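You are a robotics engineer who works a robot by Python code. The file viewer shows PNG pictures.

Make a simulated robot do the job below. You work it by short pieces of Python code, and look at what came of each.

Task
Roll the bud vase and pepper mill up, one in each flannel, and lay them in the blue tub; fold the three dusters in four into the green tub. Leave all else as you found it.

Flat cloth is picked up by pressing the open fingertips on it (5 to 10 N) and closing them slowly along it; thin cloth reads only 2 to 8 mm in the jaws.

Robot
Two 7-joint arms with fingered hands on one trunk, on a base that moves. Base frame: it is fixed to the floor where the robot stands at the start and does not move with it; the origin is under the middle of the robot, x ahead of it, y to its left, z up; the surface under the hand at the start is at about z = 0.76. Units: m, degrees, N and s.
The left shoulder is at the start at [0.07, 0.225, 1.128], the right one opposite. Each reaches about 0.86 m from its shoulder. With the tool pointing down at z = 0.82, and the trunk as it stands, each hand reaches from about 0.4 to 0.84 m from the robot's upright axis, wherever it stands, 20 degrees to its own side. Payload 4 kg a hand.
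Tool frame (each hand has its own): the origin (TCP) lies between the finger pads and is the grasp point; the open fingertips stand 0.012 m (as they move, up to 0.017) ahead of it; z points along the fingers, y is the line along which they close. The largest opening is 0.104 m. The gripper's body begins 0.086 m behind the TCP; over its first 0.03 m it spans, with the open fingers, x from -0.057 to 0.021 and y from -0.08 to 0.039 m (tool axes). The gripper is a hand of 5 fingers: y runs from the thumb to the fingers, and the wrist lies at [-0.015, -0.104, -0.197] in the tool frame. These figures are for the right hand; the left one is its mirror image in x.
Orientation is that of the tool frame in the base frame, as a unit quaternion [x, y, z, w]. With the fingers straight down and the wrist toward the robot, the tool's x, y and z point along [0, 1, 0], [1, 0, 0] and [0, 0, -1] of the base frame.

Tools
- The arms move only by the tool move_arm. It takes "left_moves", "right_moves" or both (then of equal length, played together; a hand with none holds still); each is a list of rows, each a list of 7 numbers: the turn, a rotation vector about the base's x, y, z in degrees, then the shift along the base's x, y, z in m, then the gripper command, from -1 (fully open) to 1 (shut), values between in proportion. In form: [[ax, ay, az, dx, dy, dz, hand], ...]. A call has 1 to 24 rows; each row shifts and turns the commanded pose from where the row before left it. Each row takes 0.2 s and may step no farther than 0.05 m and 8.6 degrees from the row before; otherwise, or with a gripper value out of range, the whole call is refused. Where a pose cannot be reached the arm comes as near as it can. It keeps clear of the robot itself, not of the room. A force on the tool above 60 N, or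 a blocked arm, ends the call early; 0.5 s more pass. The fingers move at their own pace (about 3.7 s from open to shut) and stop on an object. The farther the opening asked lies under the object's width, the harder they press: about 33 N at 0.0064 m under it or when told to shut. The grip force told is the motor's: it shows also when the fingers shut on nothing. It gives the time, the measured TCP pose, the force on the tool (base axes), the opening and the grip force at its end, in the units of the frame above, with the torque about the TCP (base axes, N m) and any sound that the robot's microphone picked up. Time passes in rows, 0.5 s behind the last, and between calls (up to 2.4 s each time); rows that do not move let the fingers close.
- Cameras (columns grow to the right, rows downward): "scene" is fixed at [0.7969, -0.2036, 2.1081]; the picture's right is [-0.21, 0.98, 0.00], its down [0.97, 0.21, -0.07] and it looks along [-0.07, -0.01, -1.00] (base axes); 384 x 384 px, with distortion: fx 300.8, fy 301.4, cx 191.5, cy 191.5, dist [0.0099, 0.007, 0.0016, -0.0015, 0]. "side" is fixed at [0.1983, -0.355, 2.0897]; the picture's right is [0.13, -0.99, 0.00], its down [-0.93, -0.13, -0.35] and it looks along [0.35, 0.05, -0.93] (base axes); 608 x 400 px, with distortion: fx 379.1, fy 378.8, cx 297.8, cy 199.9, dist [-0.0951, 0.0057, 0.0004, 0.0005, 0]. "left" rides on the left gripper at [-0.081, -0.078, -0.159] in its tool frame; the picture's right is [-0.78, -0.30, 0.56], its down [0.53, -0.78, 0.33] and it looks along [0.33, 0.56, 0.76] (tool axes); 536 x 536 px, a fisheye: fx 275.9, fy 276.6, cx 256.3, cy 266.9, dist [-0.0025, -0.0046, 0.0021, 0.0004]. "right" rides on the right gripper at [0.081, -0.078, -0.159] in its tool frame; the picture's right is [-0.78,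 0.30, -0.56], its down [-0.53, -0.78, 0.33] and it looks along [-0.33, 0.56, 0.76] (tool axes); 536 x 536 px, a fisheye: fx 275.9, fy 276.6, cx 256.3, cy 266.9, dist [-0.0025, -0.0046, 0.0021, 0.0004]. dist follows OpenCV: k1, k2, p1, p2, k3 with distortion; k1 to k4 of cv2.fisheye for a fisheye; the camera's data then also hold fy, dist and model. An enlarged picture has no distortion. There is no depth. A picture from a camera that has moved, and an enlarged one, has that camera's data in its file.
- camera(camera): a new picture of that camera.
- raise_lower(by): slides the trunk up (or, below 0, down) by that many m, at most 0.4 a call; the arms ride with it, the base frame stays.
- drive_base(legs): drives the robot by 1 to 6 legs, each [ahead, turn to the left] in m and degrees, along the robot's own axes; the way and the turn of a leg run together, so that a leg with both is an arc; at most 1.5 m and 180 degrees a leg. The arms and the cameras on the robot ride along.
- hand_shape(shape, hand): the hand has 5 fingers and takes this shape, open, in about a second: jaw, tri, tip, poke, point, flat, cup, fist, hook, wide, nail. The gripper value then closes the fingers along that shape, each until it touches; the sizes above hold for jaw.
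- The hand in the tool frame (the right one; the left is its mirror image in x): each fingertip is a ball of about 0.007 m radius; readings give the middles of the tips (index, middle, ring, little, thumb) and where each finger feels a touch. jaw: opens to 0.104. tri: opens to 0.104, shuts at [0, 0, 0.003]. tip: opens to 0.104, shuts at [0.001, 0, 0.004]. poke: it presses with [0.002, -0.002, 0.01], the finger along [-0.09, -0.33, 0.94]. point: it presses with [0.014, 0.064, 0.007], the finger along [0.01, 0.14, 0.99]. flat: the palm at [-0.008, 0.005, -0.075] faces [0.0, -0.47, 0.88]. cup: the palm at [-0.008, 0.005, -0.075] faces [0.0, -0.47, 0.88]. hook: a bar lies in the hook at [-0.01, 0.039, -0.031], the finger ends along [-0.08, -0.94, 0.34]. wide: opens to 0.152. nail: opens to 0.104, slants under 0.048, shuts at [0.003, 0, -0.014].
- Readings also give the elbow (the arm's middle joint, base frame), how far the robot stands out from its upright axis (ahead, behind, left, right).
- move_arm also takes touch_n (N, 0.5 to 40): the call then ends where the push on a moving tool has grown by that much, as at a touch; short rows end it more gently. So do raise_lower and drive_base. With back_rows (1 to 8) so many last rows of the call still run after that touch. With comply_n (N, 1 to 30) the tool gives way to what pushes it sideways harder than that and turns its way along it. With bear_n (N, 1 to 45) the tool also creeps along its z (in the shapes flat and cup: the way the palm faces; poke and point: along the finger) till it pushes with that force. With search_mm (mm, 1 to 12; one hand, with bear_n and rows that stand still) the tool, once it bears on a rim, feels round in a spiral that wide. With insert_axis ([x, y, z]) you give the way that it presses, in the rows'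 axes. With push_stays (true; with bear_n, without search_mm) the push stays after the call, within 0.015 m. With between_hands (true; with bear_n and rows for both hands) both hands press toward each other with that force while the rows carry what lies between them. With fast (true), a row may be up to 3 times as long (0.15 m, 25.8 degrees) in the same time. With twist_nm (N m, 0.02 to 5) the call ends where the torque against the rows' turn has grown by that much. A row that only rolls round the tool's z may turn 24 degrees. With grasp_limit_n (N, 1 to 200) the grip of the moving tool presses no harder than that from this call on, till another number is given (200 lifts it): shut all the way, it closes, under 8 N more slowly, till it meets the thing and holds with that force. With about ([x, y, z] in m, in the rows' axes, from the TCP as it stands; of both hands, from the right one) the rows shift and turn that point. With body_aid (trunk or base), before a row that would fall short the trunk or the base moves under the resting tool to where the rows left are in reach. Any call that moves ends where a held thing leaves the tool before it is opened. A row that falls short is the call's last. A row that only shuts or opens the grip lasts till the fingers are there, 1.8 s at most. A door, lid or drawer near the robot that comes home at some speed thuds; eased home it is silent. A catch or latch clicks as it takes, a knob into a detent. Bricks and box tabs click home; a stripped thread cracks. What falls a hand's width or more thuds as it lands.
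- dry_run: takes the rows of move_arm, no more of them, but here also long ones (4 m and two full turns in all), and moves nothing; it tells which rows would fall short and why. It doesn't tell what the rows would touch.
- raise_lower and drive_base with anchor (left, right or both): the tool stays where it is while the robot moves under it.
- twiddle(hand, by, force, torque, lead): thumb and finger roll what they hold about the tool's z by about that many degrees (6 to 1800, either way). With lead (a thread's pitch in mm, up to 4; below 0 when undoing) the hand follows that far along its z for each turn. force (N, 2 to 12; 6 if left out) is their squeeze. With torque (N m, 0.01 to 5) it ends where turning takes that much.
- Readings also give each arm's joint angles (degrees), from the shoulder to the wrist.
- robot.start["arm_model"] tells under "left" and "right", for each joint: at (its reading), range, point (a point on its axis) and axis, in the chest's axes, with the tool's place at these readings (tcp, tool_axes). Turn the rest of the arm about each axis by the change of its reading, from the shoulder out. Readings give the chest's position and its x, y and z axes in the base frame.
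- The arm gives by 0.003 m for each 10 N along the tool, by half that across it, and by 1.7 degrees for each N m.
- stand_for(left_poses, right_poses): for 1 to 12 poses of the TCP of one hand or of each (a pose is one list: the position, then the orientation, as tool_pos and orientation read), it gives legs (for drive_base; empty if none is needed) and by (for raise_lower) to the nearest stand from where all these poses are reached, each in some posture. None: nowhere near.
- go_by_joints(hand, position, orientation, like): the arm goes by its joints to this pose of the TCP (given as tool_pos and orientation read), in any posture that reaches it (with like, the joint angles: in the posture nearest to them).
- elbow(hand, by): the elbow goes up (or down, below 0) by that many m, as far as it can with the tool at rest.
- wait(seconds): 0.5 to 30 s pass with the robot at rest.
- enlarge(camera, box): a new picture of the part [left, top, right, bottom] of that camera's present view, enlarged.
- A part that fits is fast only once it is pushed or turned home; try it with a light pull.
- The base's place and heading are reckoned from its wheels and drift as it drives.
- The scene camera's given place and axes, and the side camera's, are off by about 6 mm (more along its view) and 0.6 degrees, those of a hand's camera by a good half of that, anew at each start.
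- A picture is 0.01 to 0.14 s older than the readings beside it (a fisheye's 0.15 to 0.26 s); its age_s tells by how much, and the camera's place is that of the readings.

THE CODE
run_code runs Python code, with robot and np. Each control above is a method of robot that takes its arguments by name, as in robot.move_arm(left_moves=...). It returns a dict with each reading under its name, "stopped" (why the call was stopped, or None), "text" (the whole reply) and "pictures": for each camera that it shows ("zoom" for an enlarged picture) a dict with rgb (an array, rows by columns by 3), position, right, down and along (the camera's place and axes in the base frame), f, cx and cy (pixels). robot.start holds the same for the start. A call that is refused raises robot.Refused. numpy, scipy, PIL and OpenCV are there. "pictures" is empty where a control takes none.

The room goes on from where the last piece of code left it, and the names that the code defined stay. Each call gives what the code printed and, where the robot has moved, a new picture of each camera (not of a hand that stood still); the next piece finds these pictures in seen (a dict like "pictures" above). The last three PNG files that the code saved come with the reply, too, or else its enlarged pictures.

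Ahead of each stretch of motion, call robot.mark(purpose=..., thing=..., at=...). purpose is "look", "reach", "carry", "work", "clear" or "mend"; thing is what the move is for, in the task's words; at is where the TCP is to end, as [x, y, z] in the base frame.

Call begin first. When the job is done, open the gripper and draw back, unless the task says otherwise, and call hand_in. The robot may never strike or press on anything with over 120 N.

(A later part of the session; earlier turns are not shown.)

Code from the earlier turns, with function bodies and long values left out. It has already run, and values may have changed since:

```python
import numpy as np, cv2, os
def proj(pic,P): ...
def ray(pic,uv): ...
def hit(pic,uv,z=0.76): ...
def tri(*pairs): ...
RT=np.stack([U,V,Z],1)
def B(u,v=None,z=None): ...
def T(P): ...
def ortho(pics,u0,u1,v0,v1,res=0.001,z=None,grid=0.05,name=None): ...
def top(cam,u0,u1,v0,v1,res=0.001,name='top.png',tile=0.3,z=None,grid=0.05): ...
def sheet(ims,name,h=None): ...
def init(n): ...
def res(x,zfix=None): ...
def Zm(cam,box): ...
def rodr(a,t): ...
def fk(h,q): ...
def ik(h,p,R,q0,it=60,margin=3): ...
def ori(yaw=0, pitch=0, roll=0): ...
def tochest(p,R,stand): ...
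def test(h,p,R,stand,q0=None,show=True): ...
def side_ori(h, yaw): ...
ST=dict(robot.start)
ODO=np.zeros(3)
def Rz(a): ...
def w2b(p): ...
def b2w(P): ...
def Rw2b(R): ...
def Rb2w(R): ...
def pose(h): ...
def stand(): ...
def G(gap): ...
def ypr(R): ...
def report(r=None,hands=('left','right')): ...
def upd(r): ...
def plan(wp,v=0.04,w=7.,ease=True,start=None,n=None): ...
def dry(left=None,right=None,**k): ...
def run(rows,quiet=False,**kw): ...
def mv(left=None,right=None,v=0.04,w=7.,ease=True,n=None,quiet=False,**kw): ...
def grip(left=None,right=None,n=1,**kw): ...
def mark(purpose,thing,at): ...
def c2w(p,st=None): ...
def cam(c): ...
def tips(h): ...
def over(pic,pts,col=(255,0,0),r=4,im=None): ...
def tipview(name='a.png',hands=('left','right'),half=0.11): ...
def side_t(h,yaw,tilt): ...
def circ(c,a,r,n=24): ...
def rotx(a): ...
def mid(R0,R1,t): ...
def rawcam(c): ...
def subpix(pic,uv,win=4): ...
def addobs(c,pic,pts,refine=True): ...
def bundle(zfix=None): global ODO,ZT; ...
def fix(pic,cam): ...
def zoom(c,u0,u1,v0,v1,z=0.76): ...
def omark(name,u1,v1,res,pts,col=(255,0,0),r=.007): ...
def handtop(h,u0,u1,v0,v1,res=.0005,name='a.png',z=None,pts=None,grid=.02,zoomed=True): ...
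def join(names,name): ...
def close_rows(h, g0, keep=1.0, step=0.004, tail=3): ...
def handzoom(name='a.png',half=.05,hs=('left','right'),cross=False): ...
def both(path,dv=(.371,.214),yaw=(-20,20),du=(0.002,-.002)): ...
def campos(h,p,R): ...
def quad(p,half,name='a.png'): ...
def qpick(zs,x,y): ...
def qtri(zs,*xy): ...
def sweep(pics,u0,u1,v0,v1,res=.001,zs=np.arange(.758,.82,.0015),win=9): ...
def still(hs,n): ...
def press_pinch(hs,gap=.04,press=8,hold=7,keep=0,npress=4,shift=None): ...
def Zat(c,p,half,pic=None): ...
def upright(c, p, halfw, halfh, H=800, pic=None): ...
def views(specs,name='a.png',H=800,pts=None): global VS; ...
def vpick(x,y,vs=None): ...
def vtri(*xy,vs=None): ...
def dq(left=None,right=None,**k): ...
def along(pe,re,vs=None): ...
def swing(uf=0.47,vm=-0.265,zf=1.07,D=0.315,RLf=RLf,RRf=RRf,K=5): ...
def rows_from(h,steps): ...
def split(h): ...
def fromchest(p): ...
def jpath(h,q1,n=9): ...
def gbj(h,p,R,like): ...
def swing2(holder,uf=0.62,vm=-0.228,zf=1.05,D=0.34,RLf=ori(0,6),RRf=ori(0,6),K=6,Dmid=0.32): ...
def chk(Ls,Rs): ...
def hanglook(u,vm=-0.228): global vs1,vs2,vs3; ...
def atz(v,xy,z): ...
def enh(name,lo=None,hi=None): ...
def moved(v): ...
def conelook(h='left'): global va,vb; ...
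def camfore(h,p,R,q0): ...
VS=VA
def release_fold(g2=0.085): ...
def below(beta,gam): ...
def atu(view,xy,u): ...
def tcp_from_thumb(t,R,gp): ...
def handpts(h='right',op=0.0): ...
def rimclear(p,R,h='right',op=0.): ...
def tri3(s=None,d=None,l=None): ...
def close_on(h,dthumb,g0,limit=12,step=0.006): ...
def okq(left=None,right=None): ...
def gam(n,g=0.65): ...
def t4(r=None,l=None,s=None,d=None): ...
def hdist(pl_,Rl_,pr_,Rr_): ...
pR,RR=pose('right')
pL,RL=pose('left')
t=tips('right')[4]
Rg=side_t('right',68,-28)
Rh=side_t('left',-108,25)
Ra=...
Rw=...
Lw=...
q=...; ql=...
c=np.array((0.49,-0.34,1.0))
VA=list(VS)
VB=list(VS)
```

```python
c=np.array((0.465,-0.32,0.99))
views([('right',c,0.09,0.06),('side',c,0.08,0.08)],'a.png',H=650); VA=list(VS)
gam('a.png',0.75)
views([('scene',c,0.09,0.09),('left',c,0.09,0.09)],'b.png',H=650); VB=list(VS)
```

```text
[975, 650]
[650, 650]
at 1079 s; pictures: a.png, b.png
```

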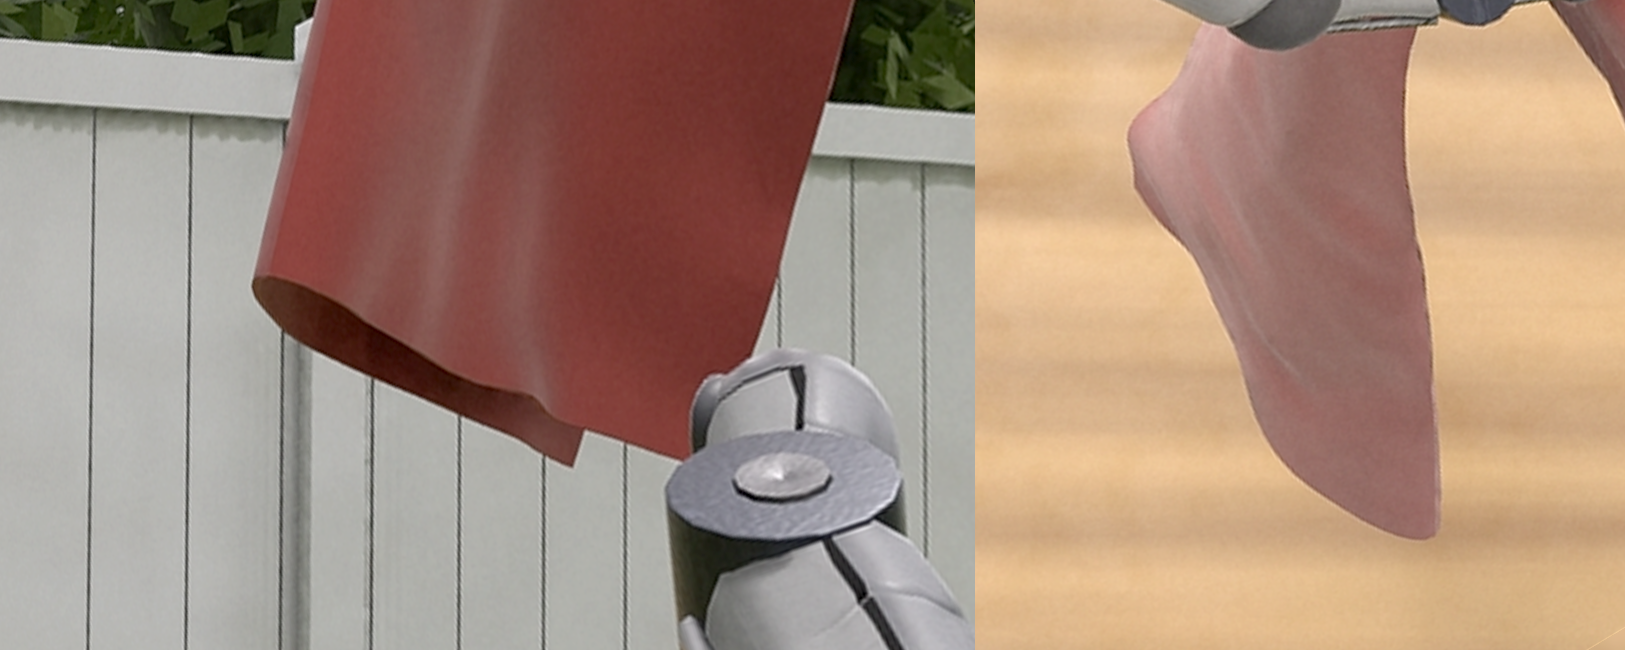

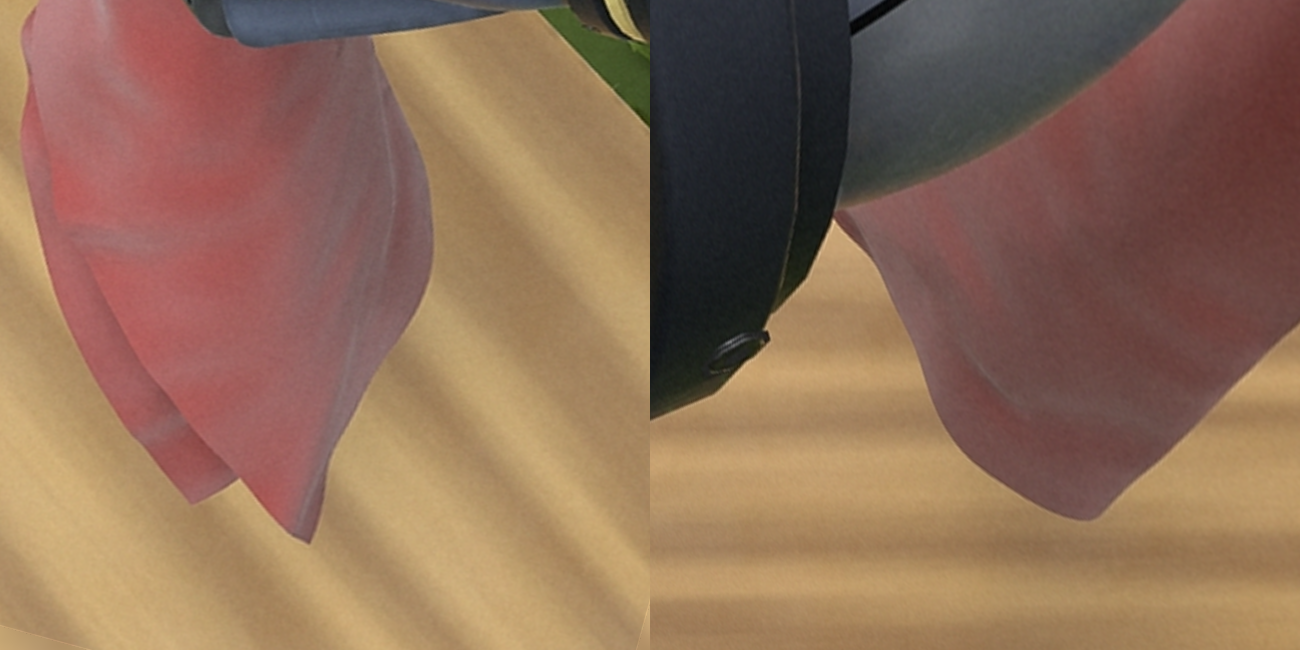

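```python
sidepoly=[(1440,500),(1432,538),(1400,536),(1330,500),(1275,450),(1245,385),(1228,330),(1190,250),(1140,195),(1128,140)]
print('far layer'); Ef=along([(253,285),(262,310),(290,335),(335,362),(380,385),(480,425),(573,467)],sidepoly,vs=VA)
print('crease side'); along([(275,277),(300,283),(340,305),(380,330)],sidepoly,vs=VA)
print('closed silhouette from side'); along([(1440,500),(1432,400),(1420,280)],[(275,277),(300,200),(330,80),(350,0)],vs=VA)
print('far corner'); C1=vtri((573,467),(975+308,543),vs=[VA[0],VB[0]])
print('near corner'); along([(975+192,503),(975+240,478)],[(585,430),(688,460),(715,468)],vs=[VA[0],VB[0]])
print('side/left'); along([(1400-975,536),(1432-975,538),(1275-975,450)],[(650+1120-650,500),(650+1095-650,520),(650+1060-650,515),(650+960-650,450),(650+930-650,390)],vs=[VA[1],VB[1]])
```

```text
far layer
(253, 285) [ 0.4122 -0.3442  0.9943] [0.0004 0.0004]
(262, 310) [ 0.4129 -0.3454  0.9901] [0. 0.]
(290, 335) [ 0.4253 -0.324   0.9871] [0. 0.]
(335, 362) [ 0.4377 -0.3131  0.9829] [0.0001 0.0001]
(380, 385) [ 0.4483 -0.3085  0.9789] [0. 0.]
(480, 425) [ 0.473  -0.2996  0.9716] [0.0003 0.0003]
(573, 467) [ 0.5024 -0.2809  0.9631] [0.0002 0.0002]
crease side
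(275, 277) [ 0.4129 -0.3522  0.9951] [0.0001 0.0001]
(300, 283) [ 0.4289 -0.3185  0.9967] [0.0001 0.0001]
(340, 305) [ 0.4394 -0.3111  0.9935] [0. 0.]
(380, 330) [ 0.4487 -0.3074  0.9892] [0.0001 0.0001]
closed silhouette from side
(1440, 500) [ 0.4194 -0.3521  1.0168] [0. 0.]
(1432, 400) [ 0.4346 -0.3454  1.0441] [0.0061 0.0061]
(1420, 280) [ 0.4507 -0.3373  1.049 ] [0.0184 0.0184]
far corner
[ 0.5024 -0.2805  0.9631] [0. 0.]
near corner
(1167, 503) [ 0.5197 -0.3099  0.9631] [0.0004 0.0004]
(1215, 478) [ 0.5062 -0.3065  0.9669] [0.0003 0.0003]
side/left
(425, 536) [ 0.4387 -0.3699  0.6884] [0. 0.]
(457, 538) [ 0.4114 -0.3514  1.001 ] [0.0001 0.0001]
(300, 450) [ 0.428  -0.3108  1.0461] [0. 0.]
at 1079 s; pictures: none, as the robot has not moved
```

```python
pR,RR=pose('right'); pL,RL=pose('left')
sh=np.array((0.075,-0.075,-0.01)); Gp=np.array((0.466,-0.3125,1.003))+sh
Rg=side_t('right',28,-15); pre=Gp-0.105*Rg[:,2]
Rw=[(np.array((0.425,-0.52,0.968)),mid(RR,Rg,0.35),G(0.07)),(np.array((0.428,-0.47,0.965)),mid(RR,Rg,0.75),G(0.07)),(pre,Rg,G(0.07))]
Lw=[(pL+sh*f,RL,1) for f in (0.33,0.7,1.0)]
q=np.array(ST['right_joint angles'])
for p_,R_,_ in Rw+[(Gp,Rg,0)]:
    c=camfore('right',p_,R_,q); q=c[1]; print(p_.round(3),c,rimclear(p_,R_,op=0.07),(p_+R_@[-0.015,-0.104,-0.197]).round(3))
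if dq(Lw+[Lw[-1]],Rw+[(Gp,Rg,None)]):
    mark('reach','red duster',Gp)
    r=mv(left=Lw,right=Rw,n=13)
```

```text
[ 0.425 -0.52   0.968] (0.099, array([-24.,  48., -28., 112.,  61.,  48.,  73.]), 0.0) (np.float64(0.17), np.float64(0.838), array([ 0.258, -0.619,  0.981])) [ 0.237 -0.6    0.878]
[ 0.428 -0.47   0.965] (0.105, array([-23.,  32., -31., 118.,  74.,  48.,  38.]), 0.0) (np.float64(0.182), np.float64(0.85), array([ 0.241, -0.518,  0.994])) [ 0.22  -0.5    0.891]
[ 0.451 -0.435  0.966] (0.106, array([-17.,  21., -37., 115.,  80.,  54.,  19.]), 0.0) (np.float64(0.173), np.float64(0.86), array([ 0.261, -0.448,  1.003])) [ 0.238 -0.431  0.9  ]
[ 0.541 -0.388  0.993] (0.106, array([ -1.,  12., -38., 107.,  90.,  52.,   8.]), 0.0) (np.float64(0.123), np.float64(0.887), array([ 0.35 , -0.401,  1.03 ])) [ 0.328 -0.383  0.928]
11 rows: every row is in reach
left p [ 0.5653 -0.4193  1.3199] ypr [-18.2   0.2 -64.9] F [-4.1  1.1 -1.1] gap 0.0090 gf 11.9 q [ 89.  19. -58.  85.  92. -51.  68.] elb [0.38 0.02 1.23]
right p [ 0.4517 -0.4358  0.9658] ypr [-62.2  -0.1 105.2] F [-1.6  1.6 -0.5] gap 0.0689 gf 0.1 q [-25.   8. -24. 115.  66.  39.  26.] elb [-0.04 -0.57  0.92]
  > left joints allow a turn about the tool's z of: [110.0, -100.0]
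  > right joints allow a turn about the tool's z of: [70.0, -360.0]
at 1083 s; pictures: scene, right, left, side
```

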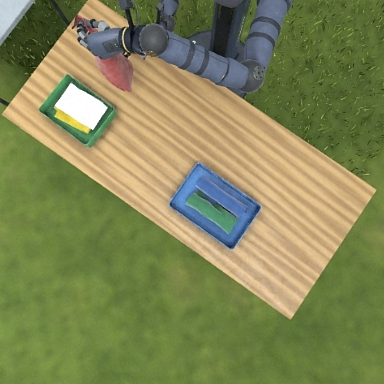

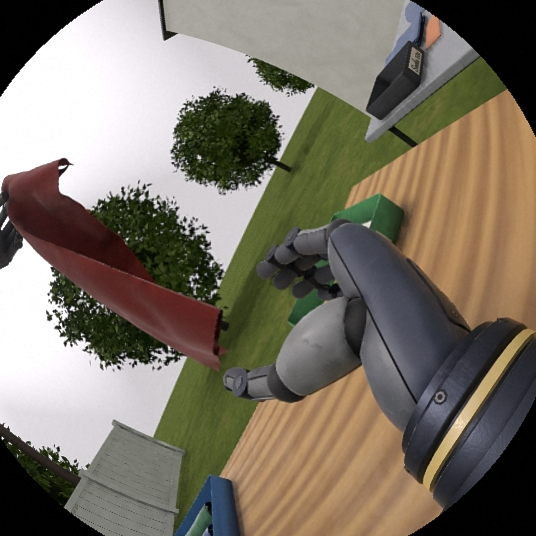

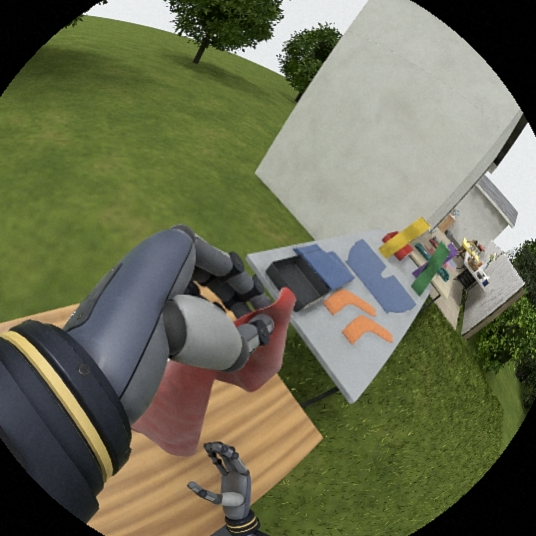

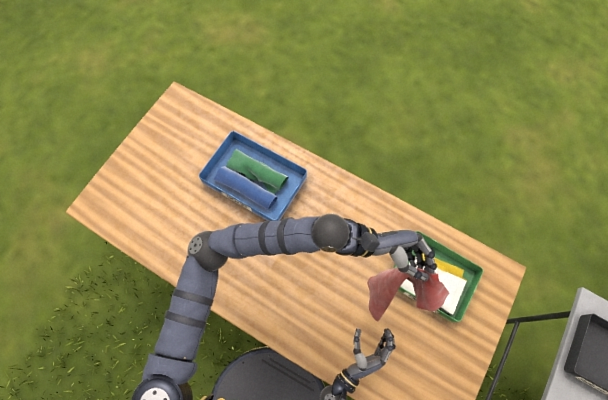

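```python
c=Gp+[0,0,-0.01]
views([('right',c,0.08,0.07),('side',c,0.09,0.09)],'a.png',H=650); VA=list(VS)
gam('a.png',0.75)
views([('scene',c,0.10,0.10),('left',c,0.10,0.10)],'b.png',H=650); VB=list(VS)
print(tips('right'))
```

```text
[742, 650]
[650, 650]
[[ 0.4737 -0.4719  0.9727]
 [ 0.4772 -0.4701  0.9568]
 [ 0.479  -0.4686  0.9393]
 [ 0.4713 -0.4751  0.9207]
 [ 0.4342 -0.3967  0.9666]]
at 1086 s; pictures: a.png, b.png
```

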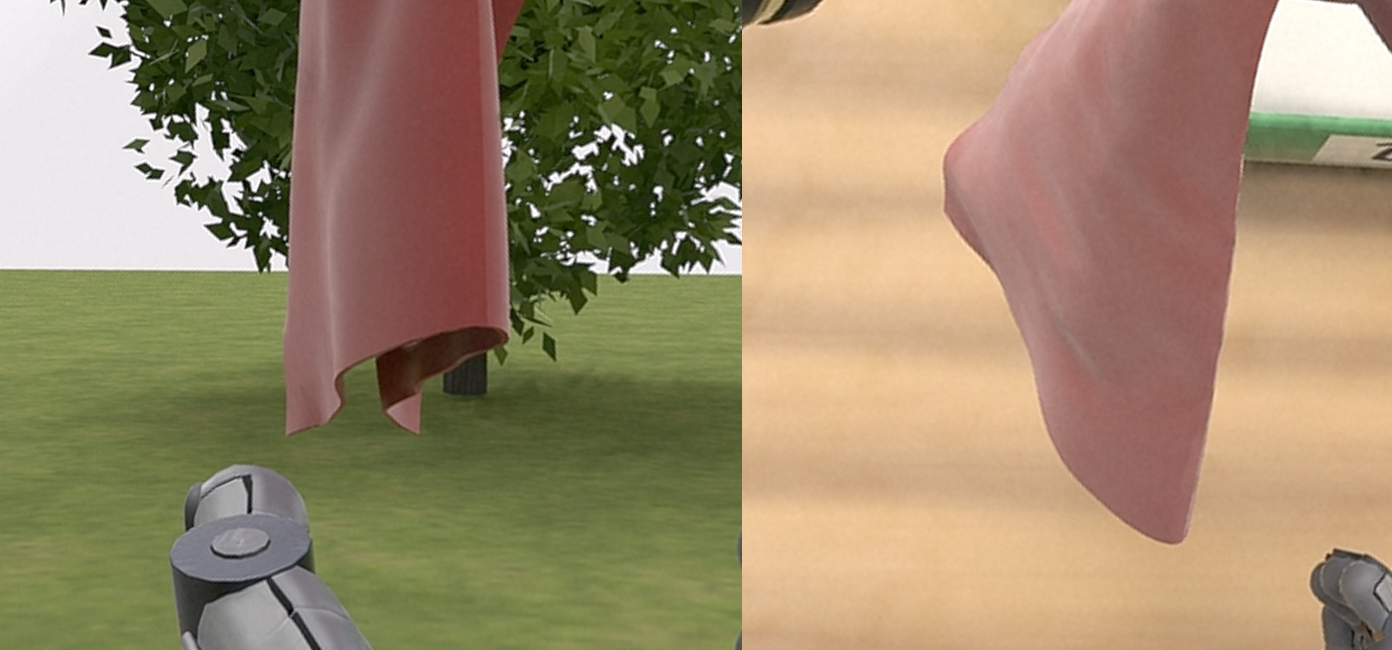

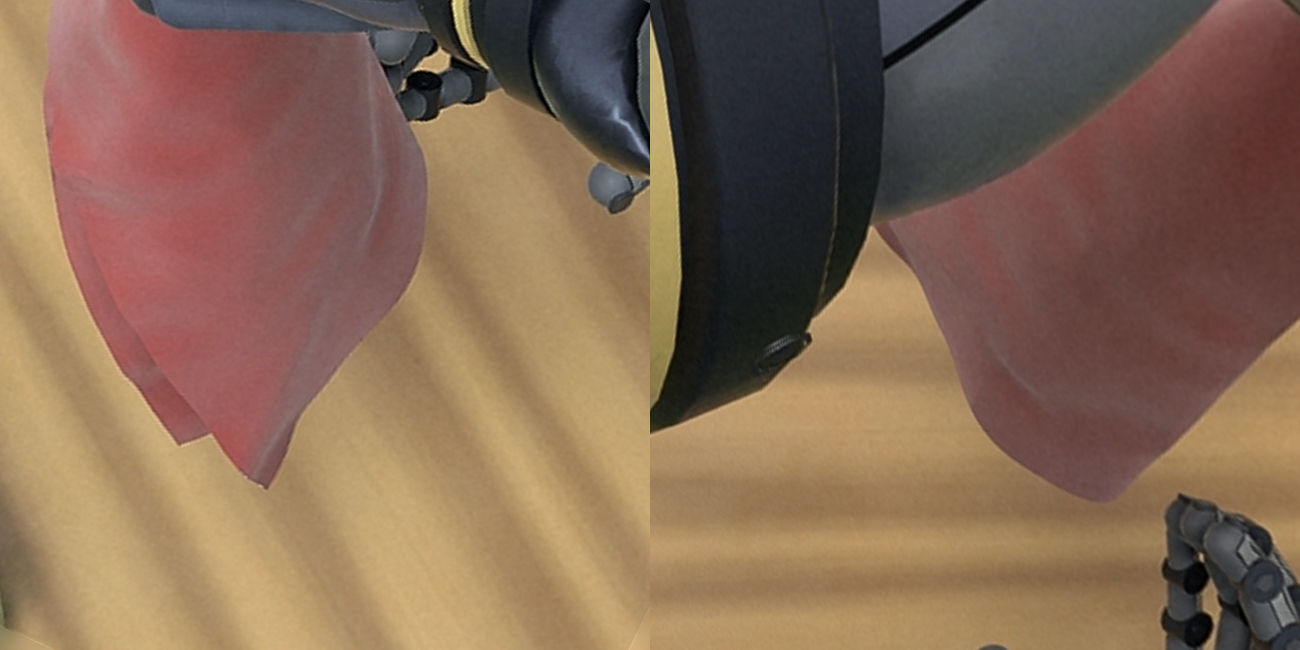

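```python
Cc=vtri((503,333),(1183,540),vs=VA)
Cl=vtri((287,434),(742+267,488),vs=[VA[0],VB[0]]); Cr=vtri((419,432),(742+179,445),vs=[VA[0],VB[0]])
far=(Cl+Cr)/2; w_=far-Cc; print('width',np.linalg.norm(w_),np.degrees(np.arctan2(w_[1],w_[0])))
w_/=np.linalg.norm(w_); up=np.array((0,0,1.))-w_*w_[2]; up/=np.linalg.norm(up)
Gp2=Cc+0.059*w_+0.025*up+0.008*np.array((-0.47,0.88,0)); print(Gp,Gp2)
if np.linalg.norm(Gp2-Gp)<0.015:
    mark('reach','red duster',Gp2)
    p,R=pose('right')
    r=mv(right=[((p+Gp2)/2+[0.003,-0.005,0.002],Rg,G(0.07)),(Gp2,Rg,G(0.07))],v=0.015)
    c=Gp2
    views([('right',c,0.06,0.06),('side',c,0.09,0.09)],'a.png',H=650); VA=list(VS); gam('a.png',0.75)
    views([('scene',c,0.10,0.10),('left',c,0.10,0.10)],'b.png',H=650); VB=list(VS)
```

```text
[ 0.4811 -0.4209  0.9861] [0.0016 0.0016]
[ 0.5764 -0.3592  0.953 ] [0.0002 0.0002]
[ 0.5935 -0.3878  0.9512] [0.0015 0.0015]
width 0.11906628634363473 24.549938734450294
[ 0.541  -0.3875  0.993 ] [ 0.5353 -0.3874  0.9932]
right p [ 0.5347 -0.3873  0.9933] ypr [-61.9   0.  104.8] F [-1.3  2.4 -0.4] gap 0.0689 gf 0.1 q [ -1.  13. -39. 108.  90.  52.   8.] elb [ 0.09 -0.59  0.9 ]
  > right joints allow a turn about the tool's z of: [70.0, -360.0]
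[650, 650]
[650, 650]
at 1088 s; pictures: scene, right, side, a.png, b.png
```

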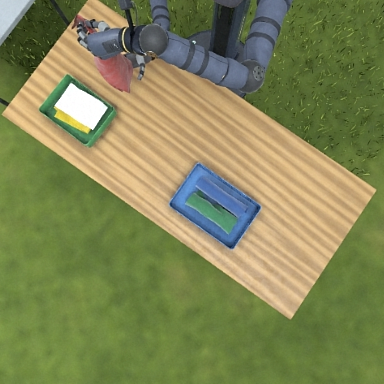

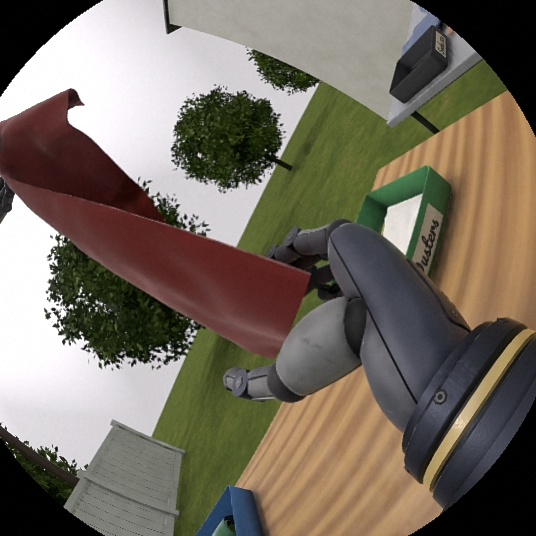

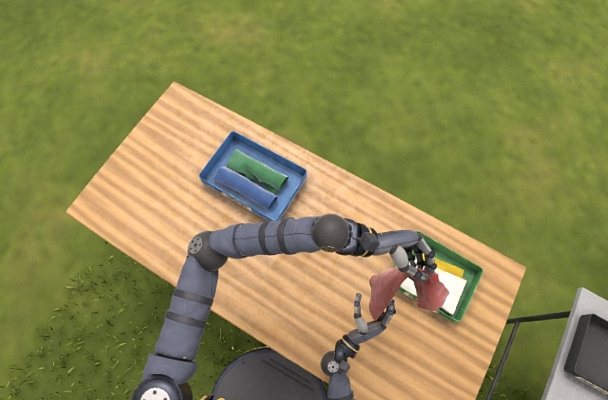

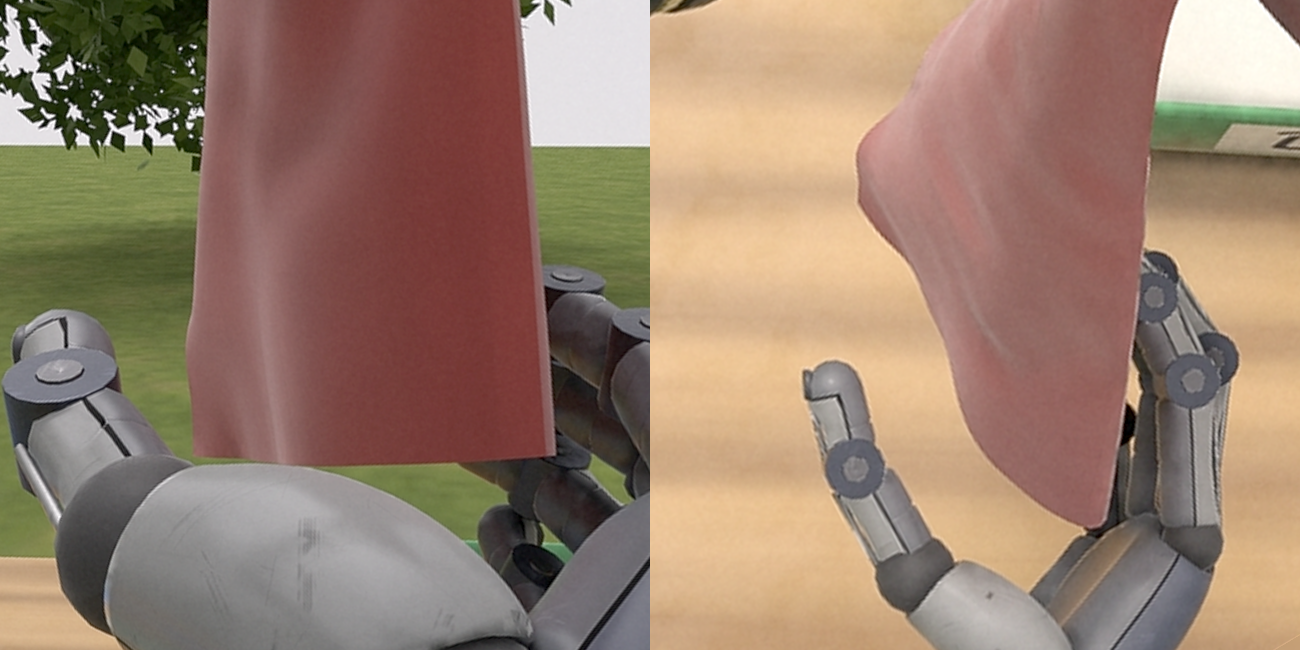

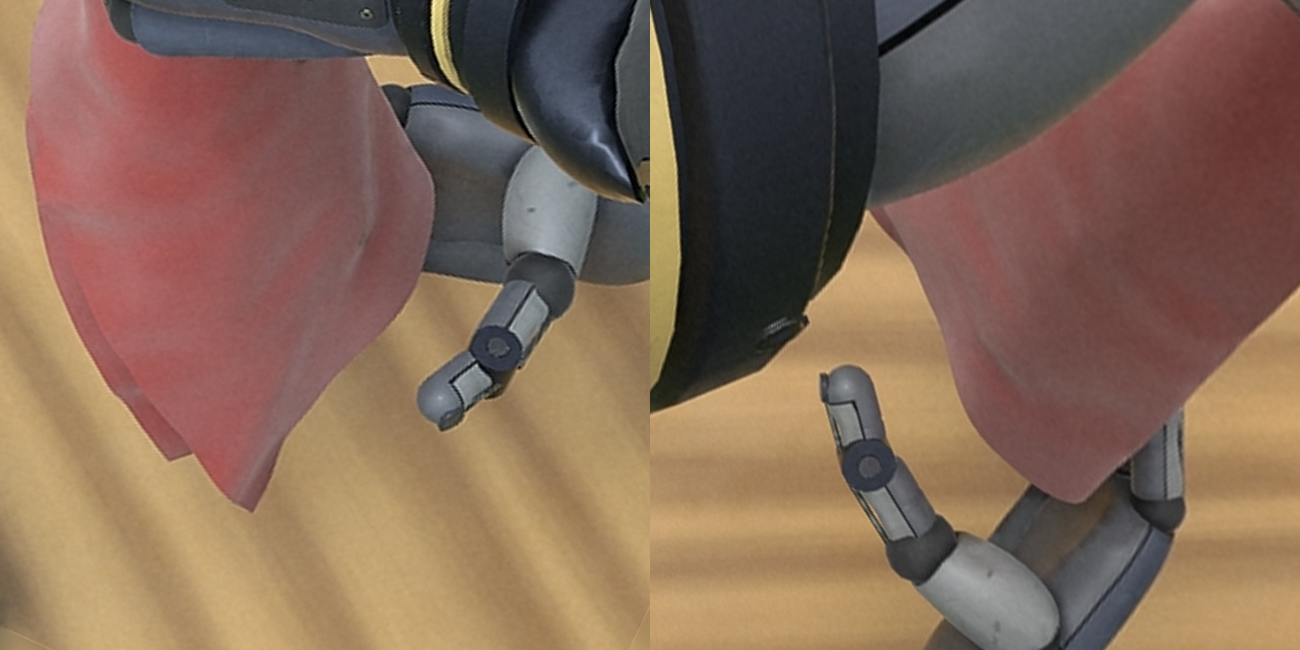

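```python
p,R=pose('right')
r=close_on('right',0.0345*R[:,1]+[0.003,0.001,0.003],0.069,limit=12,step=0.006)
t=tips('right'); print(t); c=(t[0]+t[4])/2
views([('right',c,0.06,0.06),('side',c,0.09,0.09)],'a.png',H=650); VA=list(VS); gam('a.png',0.75)
views([('scene',c,0.10,0.10),('left',c,0.10,0.10)],'b.png',H=650); VB=list(VS)
```

```text
right p [ 0.5381 -0.3872  0.996 ] ypr [-61.9   0.  104.7] F [-2.  1.  0.] gap 0.0000 gf 11.2 q [ -1.  12. -39. 108.  91.  52.   7.] elb [ 0.09 -0.59  0.9 ]
  > right joints allow a turn about the tool's z of: [60.0, -360.0]
[[ 0.5433 -0.3895  1.0039]
 [ 0.5474 -0.3855  0.9869]
 [ 0.5446 -0.384   0.9692]
 [ 0.5384 -0.3894  0.9517]
 [ 0.537  -0.3766  0.9976]]
[650, 650]
[650, 650]
at 1092 s; pictures: scene, right, side, a.png, b.png
```

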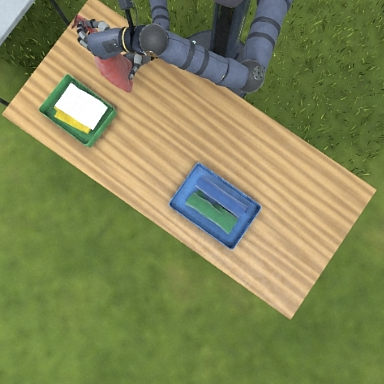

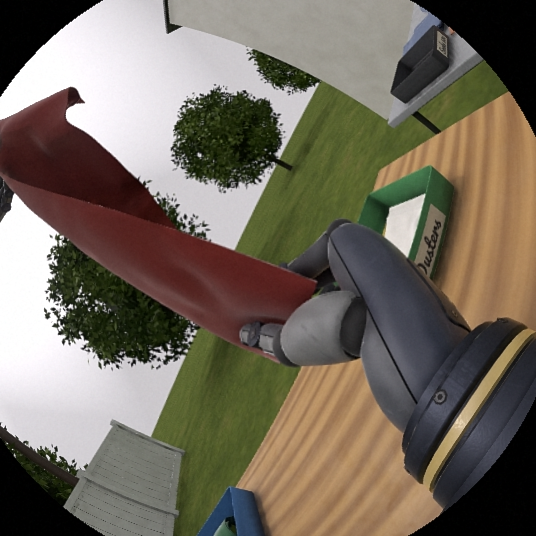

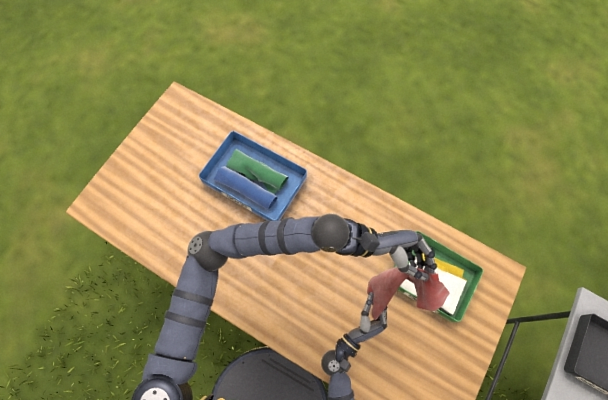

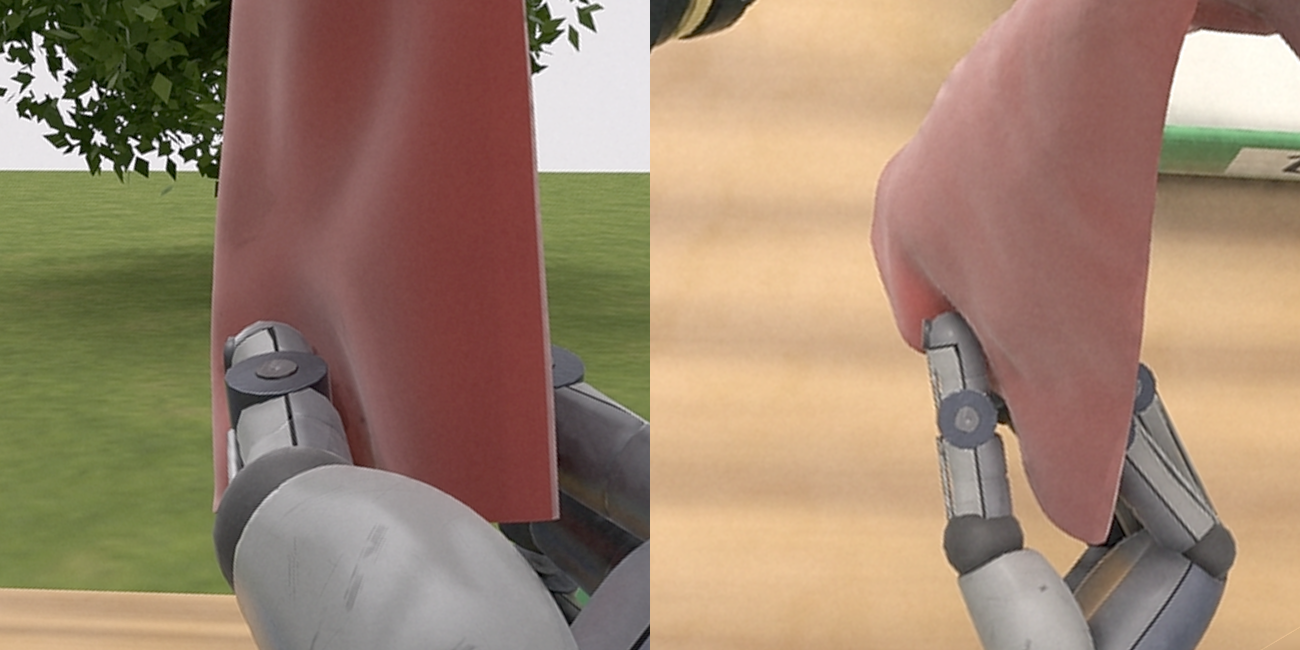

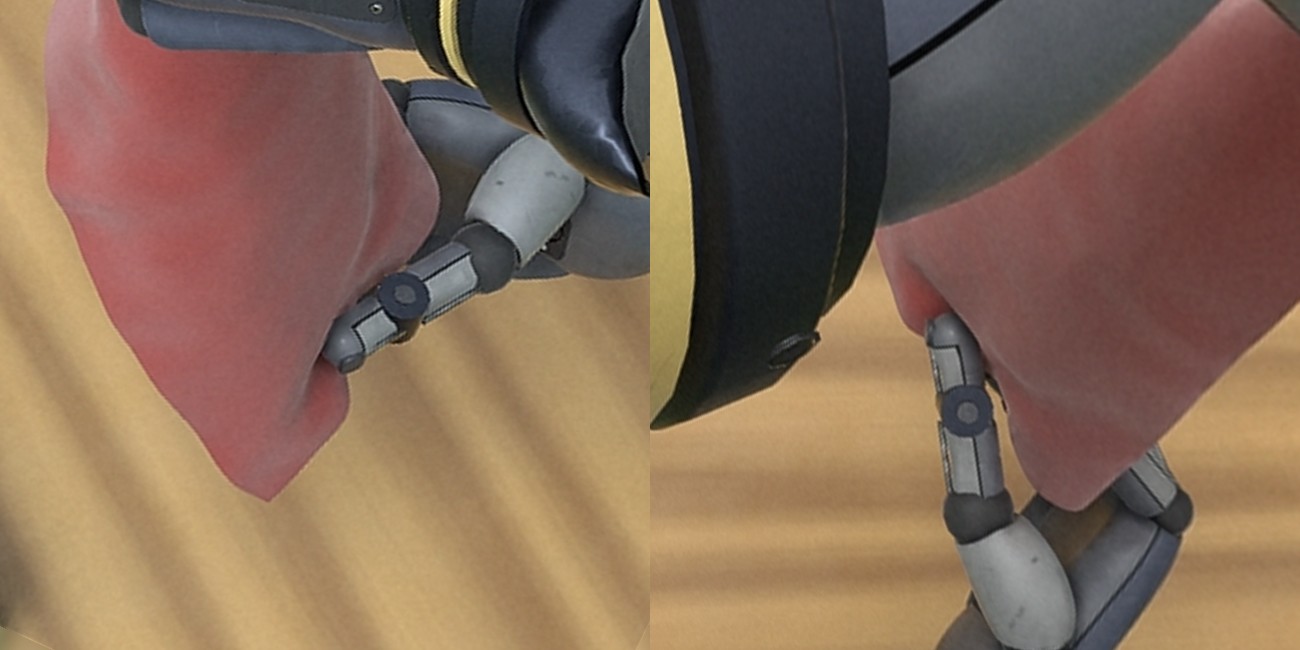

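```python
pR,RR=pose('right'); pL,RL=pose('left')
Rm=ori(15,80,0); R1=ori(45,62,-53); Rl2=side_t('left',-75,25)
Rw=[(np.array((0.54,-0.405,1.012)),mid(RR,Rm,0.2),1),(np.array((0.545,-0.432,1.06)),mid(RR,Rm,0.6),1),(np.array((0.555,-0.445,1.13)),Rm,1),(np.array((0.565,-0.44,1.195)),mid(Rm,R1,0.7),1)]
Lw=[(np.array((0.555,-0.31,1.285)),mid(RL,Rl2,0.2),1),(np.array((0.54,-0.205,1.18)),mid(RL,Rl2,0.6),1),(np.array((0.53,-0.20,1.05)),Rl2,1),(np.array((0.53,-0.275,0.965)),Rl2,1)]
q=np.array(ST['right_joint angles']); ql=np.array(ST['left_joint angles'])
for (p_,R_,g_),(pl_,Rl_,_) in zip(Rw,Lw):
    c=camfore('right',p_,R_,q); q=c[1]; cl=camfore('left',pl_,Rl_,ql); ql=cl[1]
    print(c,hdist(pl_,Rl_,p_,R_),cl,round(np.linalg.norm(p_-pl_),3))
rows=plan({'left':Lw,'right':Rw},0.028,6)
M=RT@Rz(-ODO[2]); D=(pL+np.cumsum(rows['left'][:,3:6],0)@M)-(pR+np.cumsum(rows['right'][:,3:6],0)@M); print(np.linalg.norm(D,axis=1).round(3))
if dq(Lw,Rw) and np.linalg.norm(D,axis=1).max()<0.326:
    mark('carry','red duster',Rw[-1][0])
    r=mv(left=Lw,right=Rw,v=0.028,w=6)
```

```text
(0.106, array([ -1.,  17., -37., 110.,  88.,  50.,  -6.]), 0.0) (0.235, 0.441, 0.296) (0.106, array([ 79.,  36., -52., 101.,  90., -52.,  71.]), 0.0) 0.289
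(0.106, array([  0.,  26., -32., 118.,  87.,  40., -36.]), 0.0) (0.222, 0.41, 0.267) (0.106, array([ 60.,  57., -49., 118.,  78., -40.,  79.]), 0.0) 0.257
(0.106, array([ 10.,  41., -32., 128., 111.,  34., -82.]), 0.0) (0.205, 0.321, 0.227) (0.106, array([ 28.,  52., -38., 125.,  37., -38.,  98.]), 0.0) 0.259
(0.106, array([  46.,   48.,  -59.,  136.,  142.,   67., -116.]), 0.0) (0.192, 0.192, 0.192) (0.106, array([ 16.,  31., -37., 117.,  22., -39.,  89.]), 0.0) 0.285
[0.322 0.314 0.305 0.297 0.29  0.283 0.277 0.273 0.269 0.266 0.261 0.253
 0.246 0.242 0.241 0.244 0.25  0.259 0.266 0.269 0.273 0.28  0.285]
19 rows: every row is in reach
left p [ 0.5297 -0.2753  0.9653] ypr [ 15.   -0.  -64.9] F [-4.9  2.2 -0.6] gap 0.0090 gf 12.0 q [ 29.  41. -54. 117.  10. -35. 114.] elb [0.2  0.13 1.01]
right p [ 0.5653 -0.4398  1.196 ] ypr [ 43.5  67.9 -44.3] F [ 1.1  1.7 -0.4] gap 0.0000 gf 11.9 q [  32.   39.  -42.  135.  143.   58. -129.] elb [ 0.24 -0.73  1.01]
  > left joints allow a turn about the tool's z of: [340.0, -120.0]
  > right joints allow a turn about the tool's z of: [80.0, -30.0]
at 1098 s; pictures: scene, right, left, side
```

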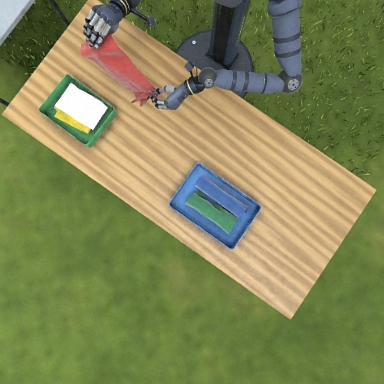

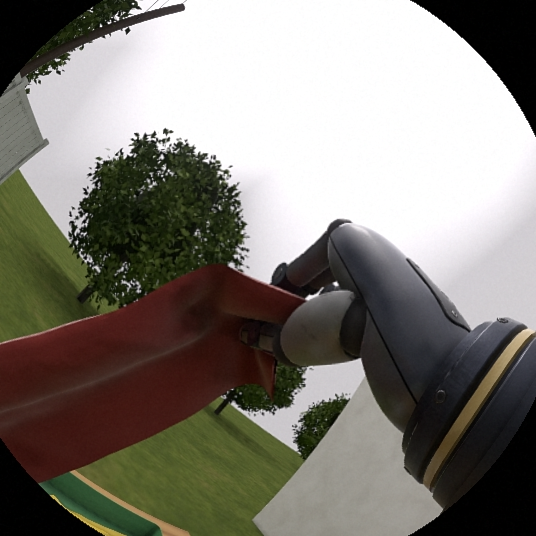

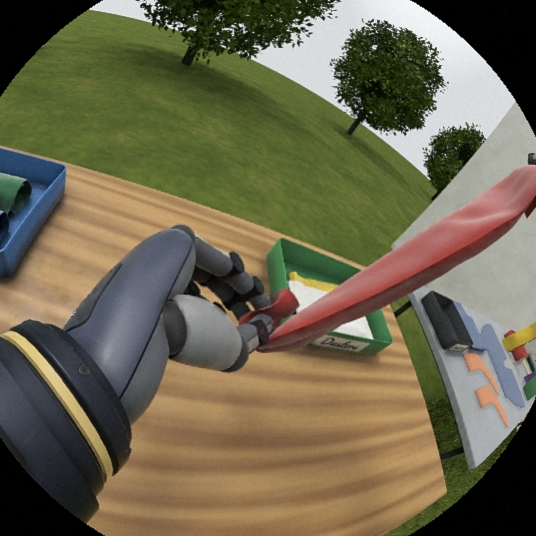

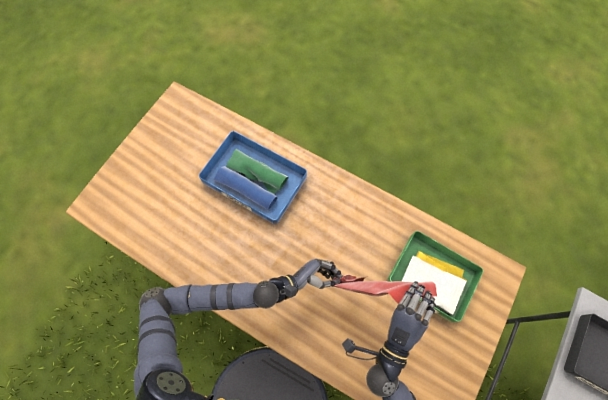

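```python
pL,RL=pose('left')
mark('clear','red duster',(0.48,-0.16,1.0))
Lw=[(pL+[0,-0.004,-0.003],RL,G(0.02)),(pL+[0,-0.006,-0.006],RL,G(0.036)),(pL+[0,-0.004,-0.006],RL,G(0.04))]
r=mv(left=Lw,n=6,quiet=True)
r=mv(left=[(pL-0.05*RL[:,2],RL,G(0.04)),(np.array((0.49,-0.16,1.0)),RL,G(0.04))],v=0.03)
def tubpath(dz=0.008,du=0.007):
    W=[((0.66,-0.465,1.24),ori(48,62,-53)),((0.729,-0.48,1.225),ori(45,62,-53)),((0.729,-0.474,1.155),ori(40,62,-53)),((0.728,-0.505,1.115),ori(42,62,-53)),((0.727,-0.55,1.09),ori(52,60,-53)),((0.724,-0.62,1.045),ori(72,50,-55)),((0.722,-0.688,0.965),ori(88,28,-60)),((0.726,-0.685,0.952),ori(90,10,-58)),((0.716,-0.632,0.922),ori(90,-2,-54)),((0.707,-0.582,0.886),ori(90,-12,-50)),((0.702,-0.548,0.853),ori(90,-20,-45)),((0.706,-0.515,0.837),ori(108,-30,-42))]
    return [(np.array(a)+[du,0,dz],b,None) for a,b in W]
print(okq(None,tubpath()))
q=np.array(ST['right_joint angles'])
for a,b,_ in tubpath():
    c=camfore('right',a,b,q); q=c[1]; print(a.round(3),c)
```

```text
left p [ 0.4899 -0.1598  1.0007] ypr [ 15.1  -0.1 -64.9] F [-5.6  1.7 -0.3] gap 0.0392 gf 0.0 q [ 23.  67. -47. 127.  19. -21. 118.] elb [0.13 0.22 1.1 ]
  > left joints allow a turn about the tool's z of: [360.0, -170.0]
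(True, '28 rows: every row is in reach')
[ 0.667 -0.465  1.248] (0.106, array([  72.,   49.,  -70.,  118.,  158.,   60., -115.]), 0.0)
[ 0.736 -0.48   1.233] (0.106, array([  72.,   44.,  -71.,  102.,  153.,   54., -111.]), 0.0)
[ 0.736 -0.474  1.163] (0.106, array([  56.,   37.,  -61.,   99.,  140.,   56., -114.]), 0.0)
[ 0.735 -0.505  1.123] (0.106, array([  49.,   40.,  -57.,   98.,  133.,   49., -107.]), 0.0)
[ 0.734 -0.55   1.098] (0.106, array([ 46.,  50., -56.,  95., 122.,  32., -87.]), 0.0)
[ 0.731 -0.62   1.053] (0.106, array([ 55.,  60., -69.,  78.,  48.,  26.,  -5.]), 0.0)
[ 0.729 -0.688  0.973] (0.106, array([ 60.,  55., -78.,  50.,   8.,  50.,  17.]), 0.0)
[ 0.733 -0.685  0.96 ] (0.106, array([ 64.,  56., -77.,  55., -17.,  43.,  25.]), 0.0)
[ 0.723 -0.632  0.93 ] (0.106, array([ 65.,  56., -81.,  68., -42.,  29.,  45.]), 0.0)
[ 0.714 -0.582  0.894] (0.106, array([ 68.,  51., -87.,  75., -77.,  24.,  77.]), 0.0)
[ 0.709 -0.548  0.861] (0.106, array([  65.,   44.,  -84.,   74., -104.,   32.,  100.]), 0.0)
[ 0.713 -0.515  0.845] (0.104, array([ 65.,  38., -82.,  68., -98.,  41.,  77.]), 0.0)
at 1102 s; pictures: scene, left, side
```

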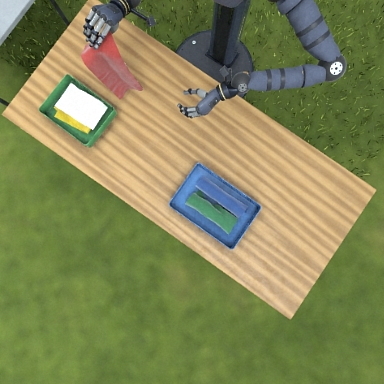

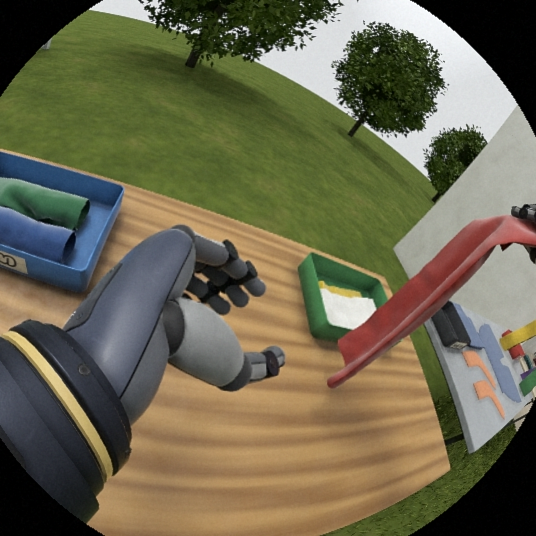

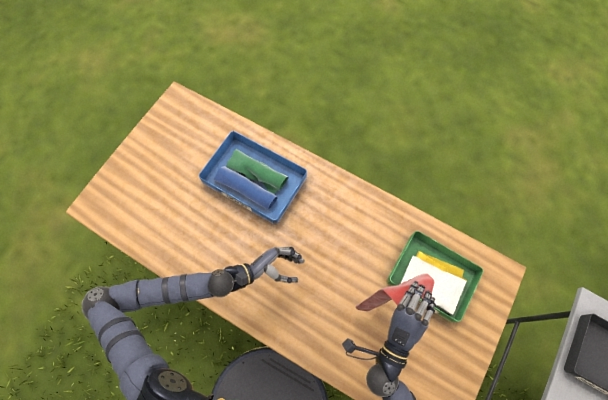

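```python
p,R=pose('right')
views([('left',p+[0,0,-0.18],0.13,0.24),('right',p+[0,0,-0.12],0.12,0.2)],'a.png',800); VA=list(VS); gam('a.png',0.8)
views([('left',p+[0,0,-0.32],0.11,0.09),('scene',p+[0,0,-0.3],0.13,0.13),('side',p+[0,0,-0.3],0.13,0.13)],'b.png',520); VB=list(VS)
```

```text
[433, 480]
[635, 520, 520]
at 1106 s; pictures: a.png, b.png
```

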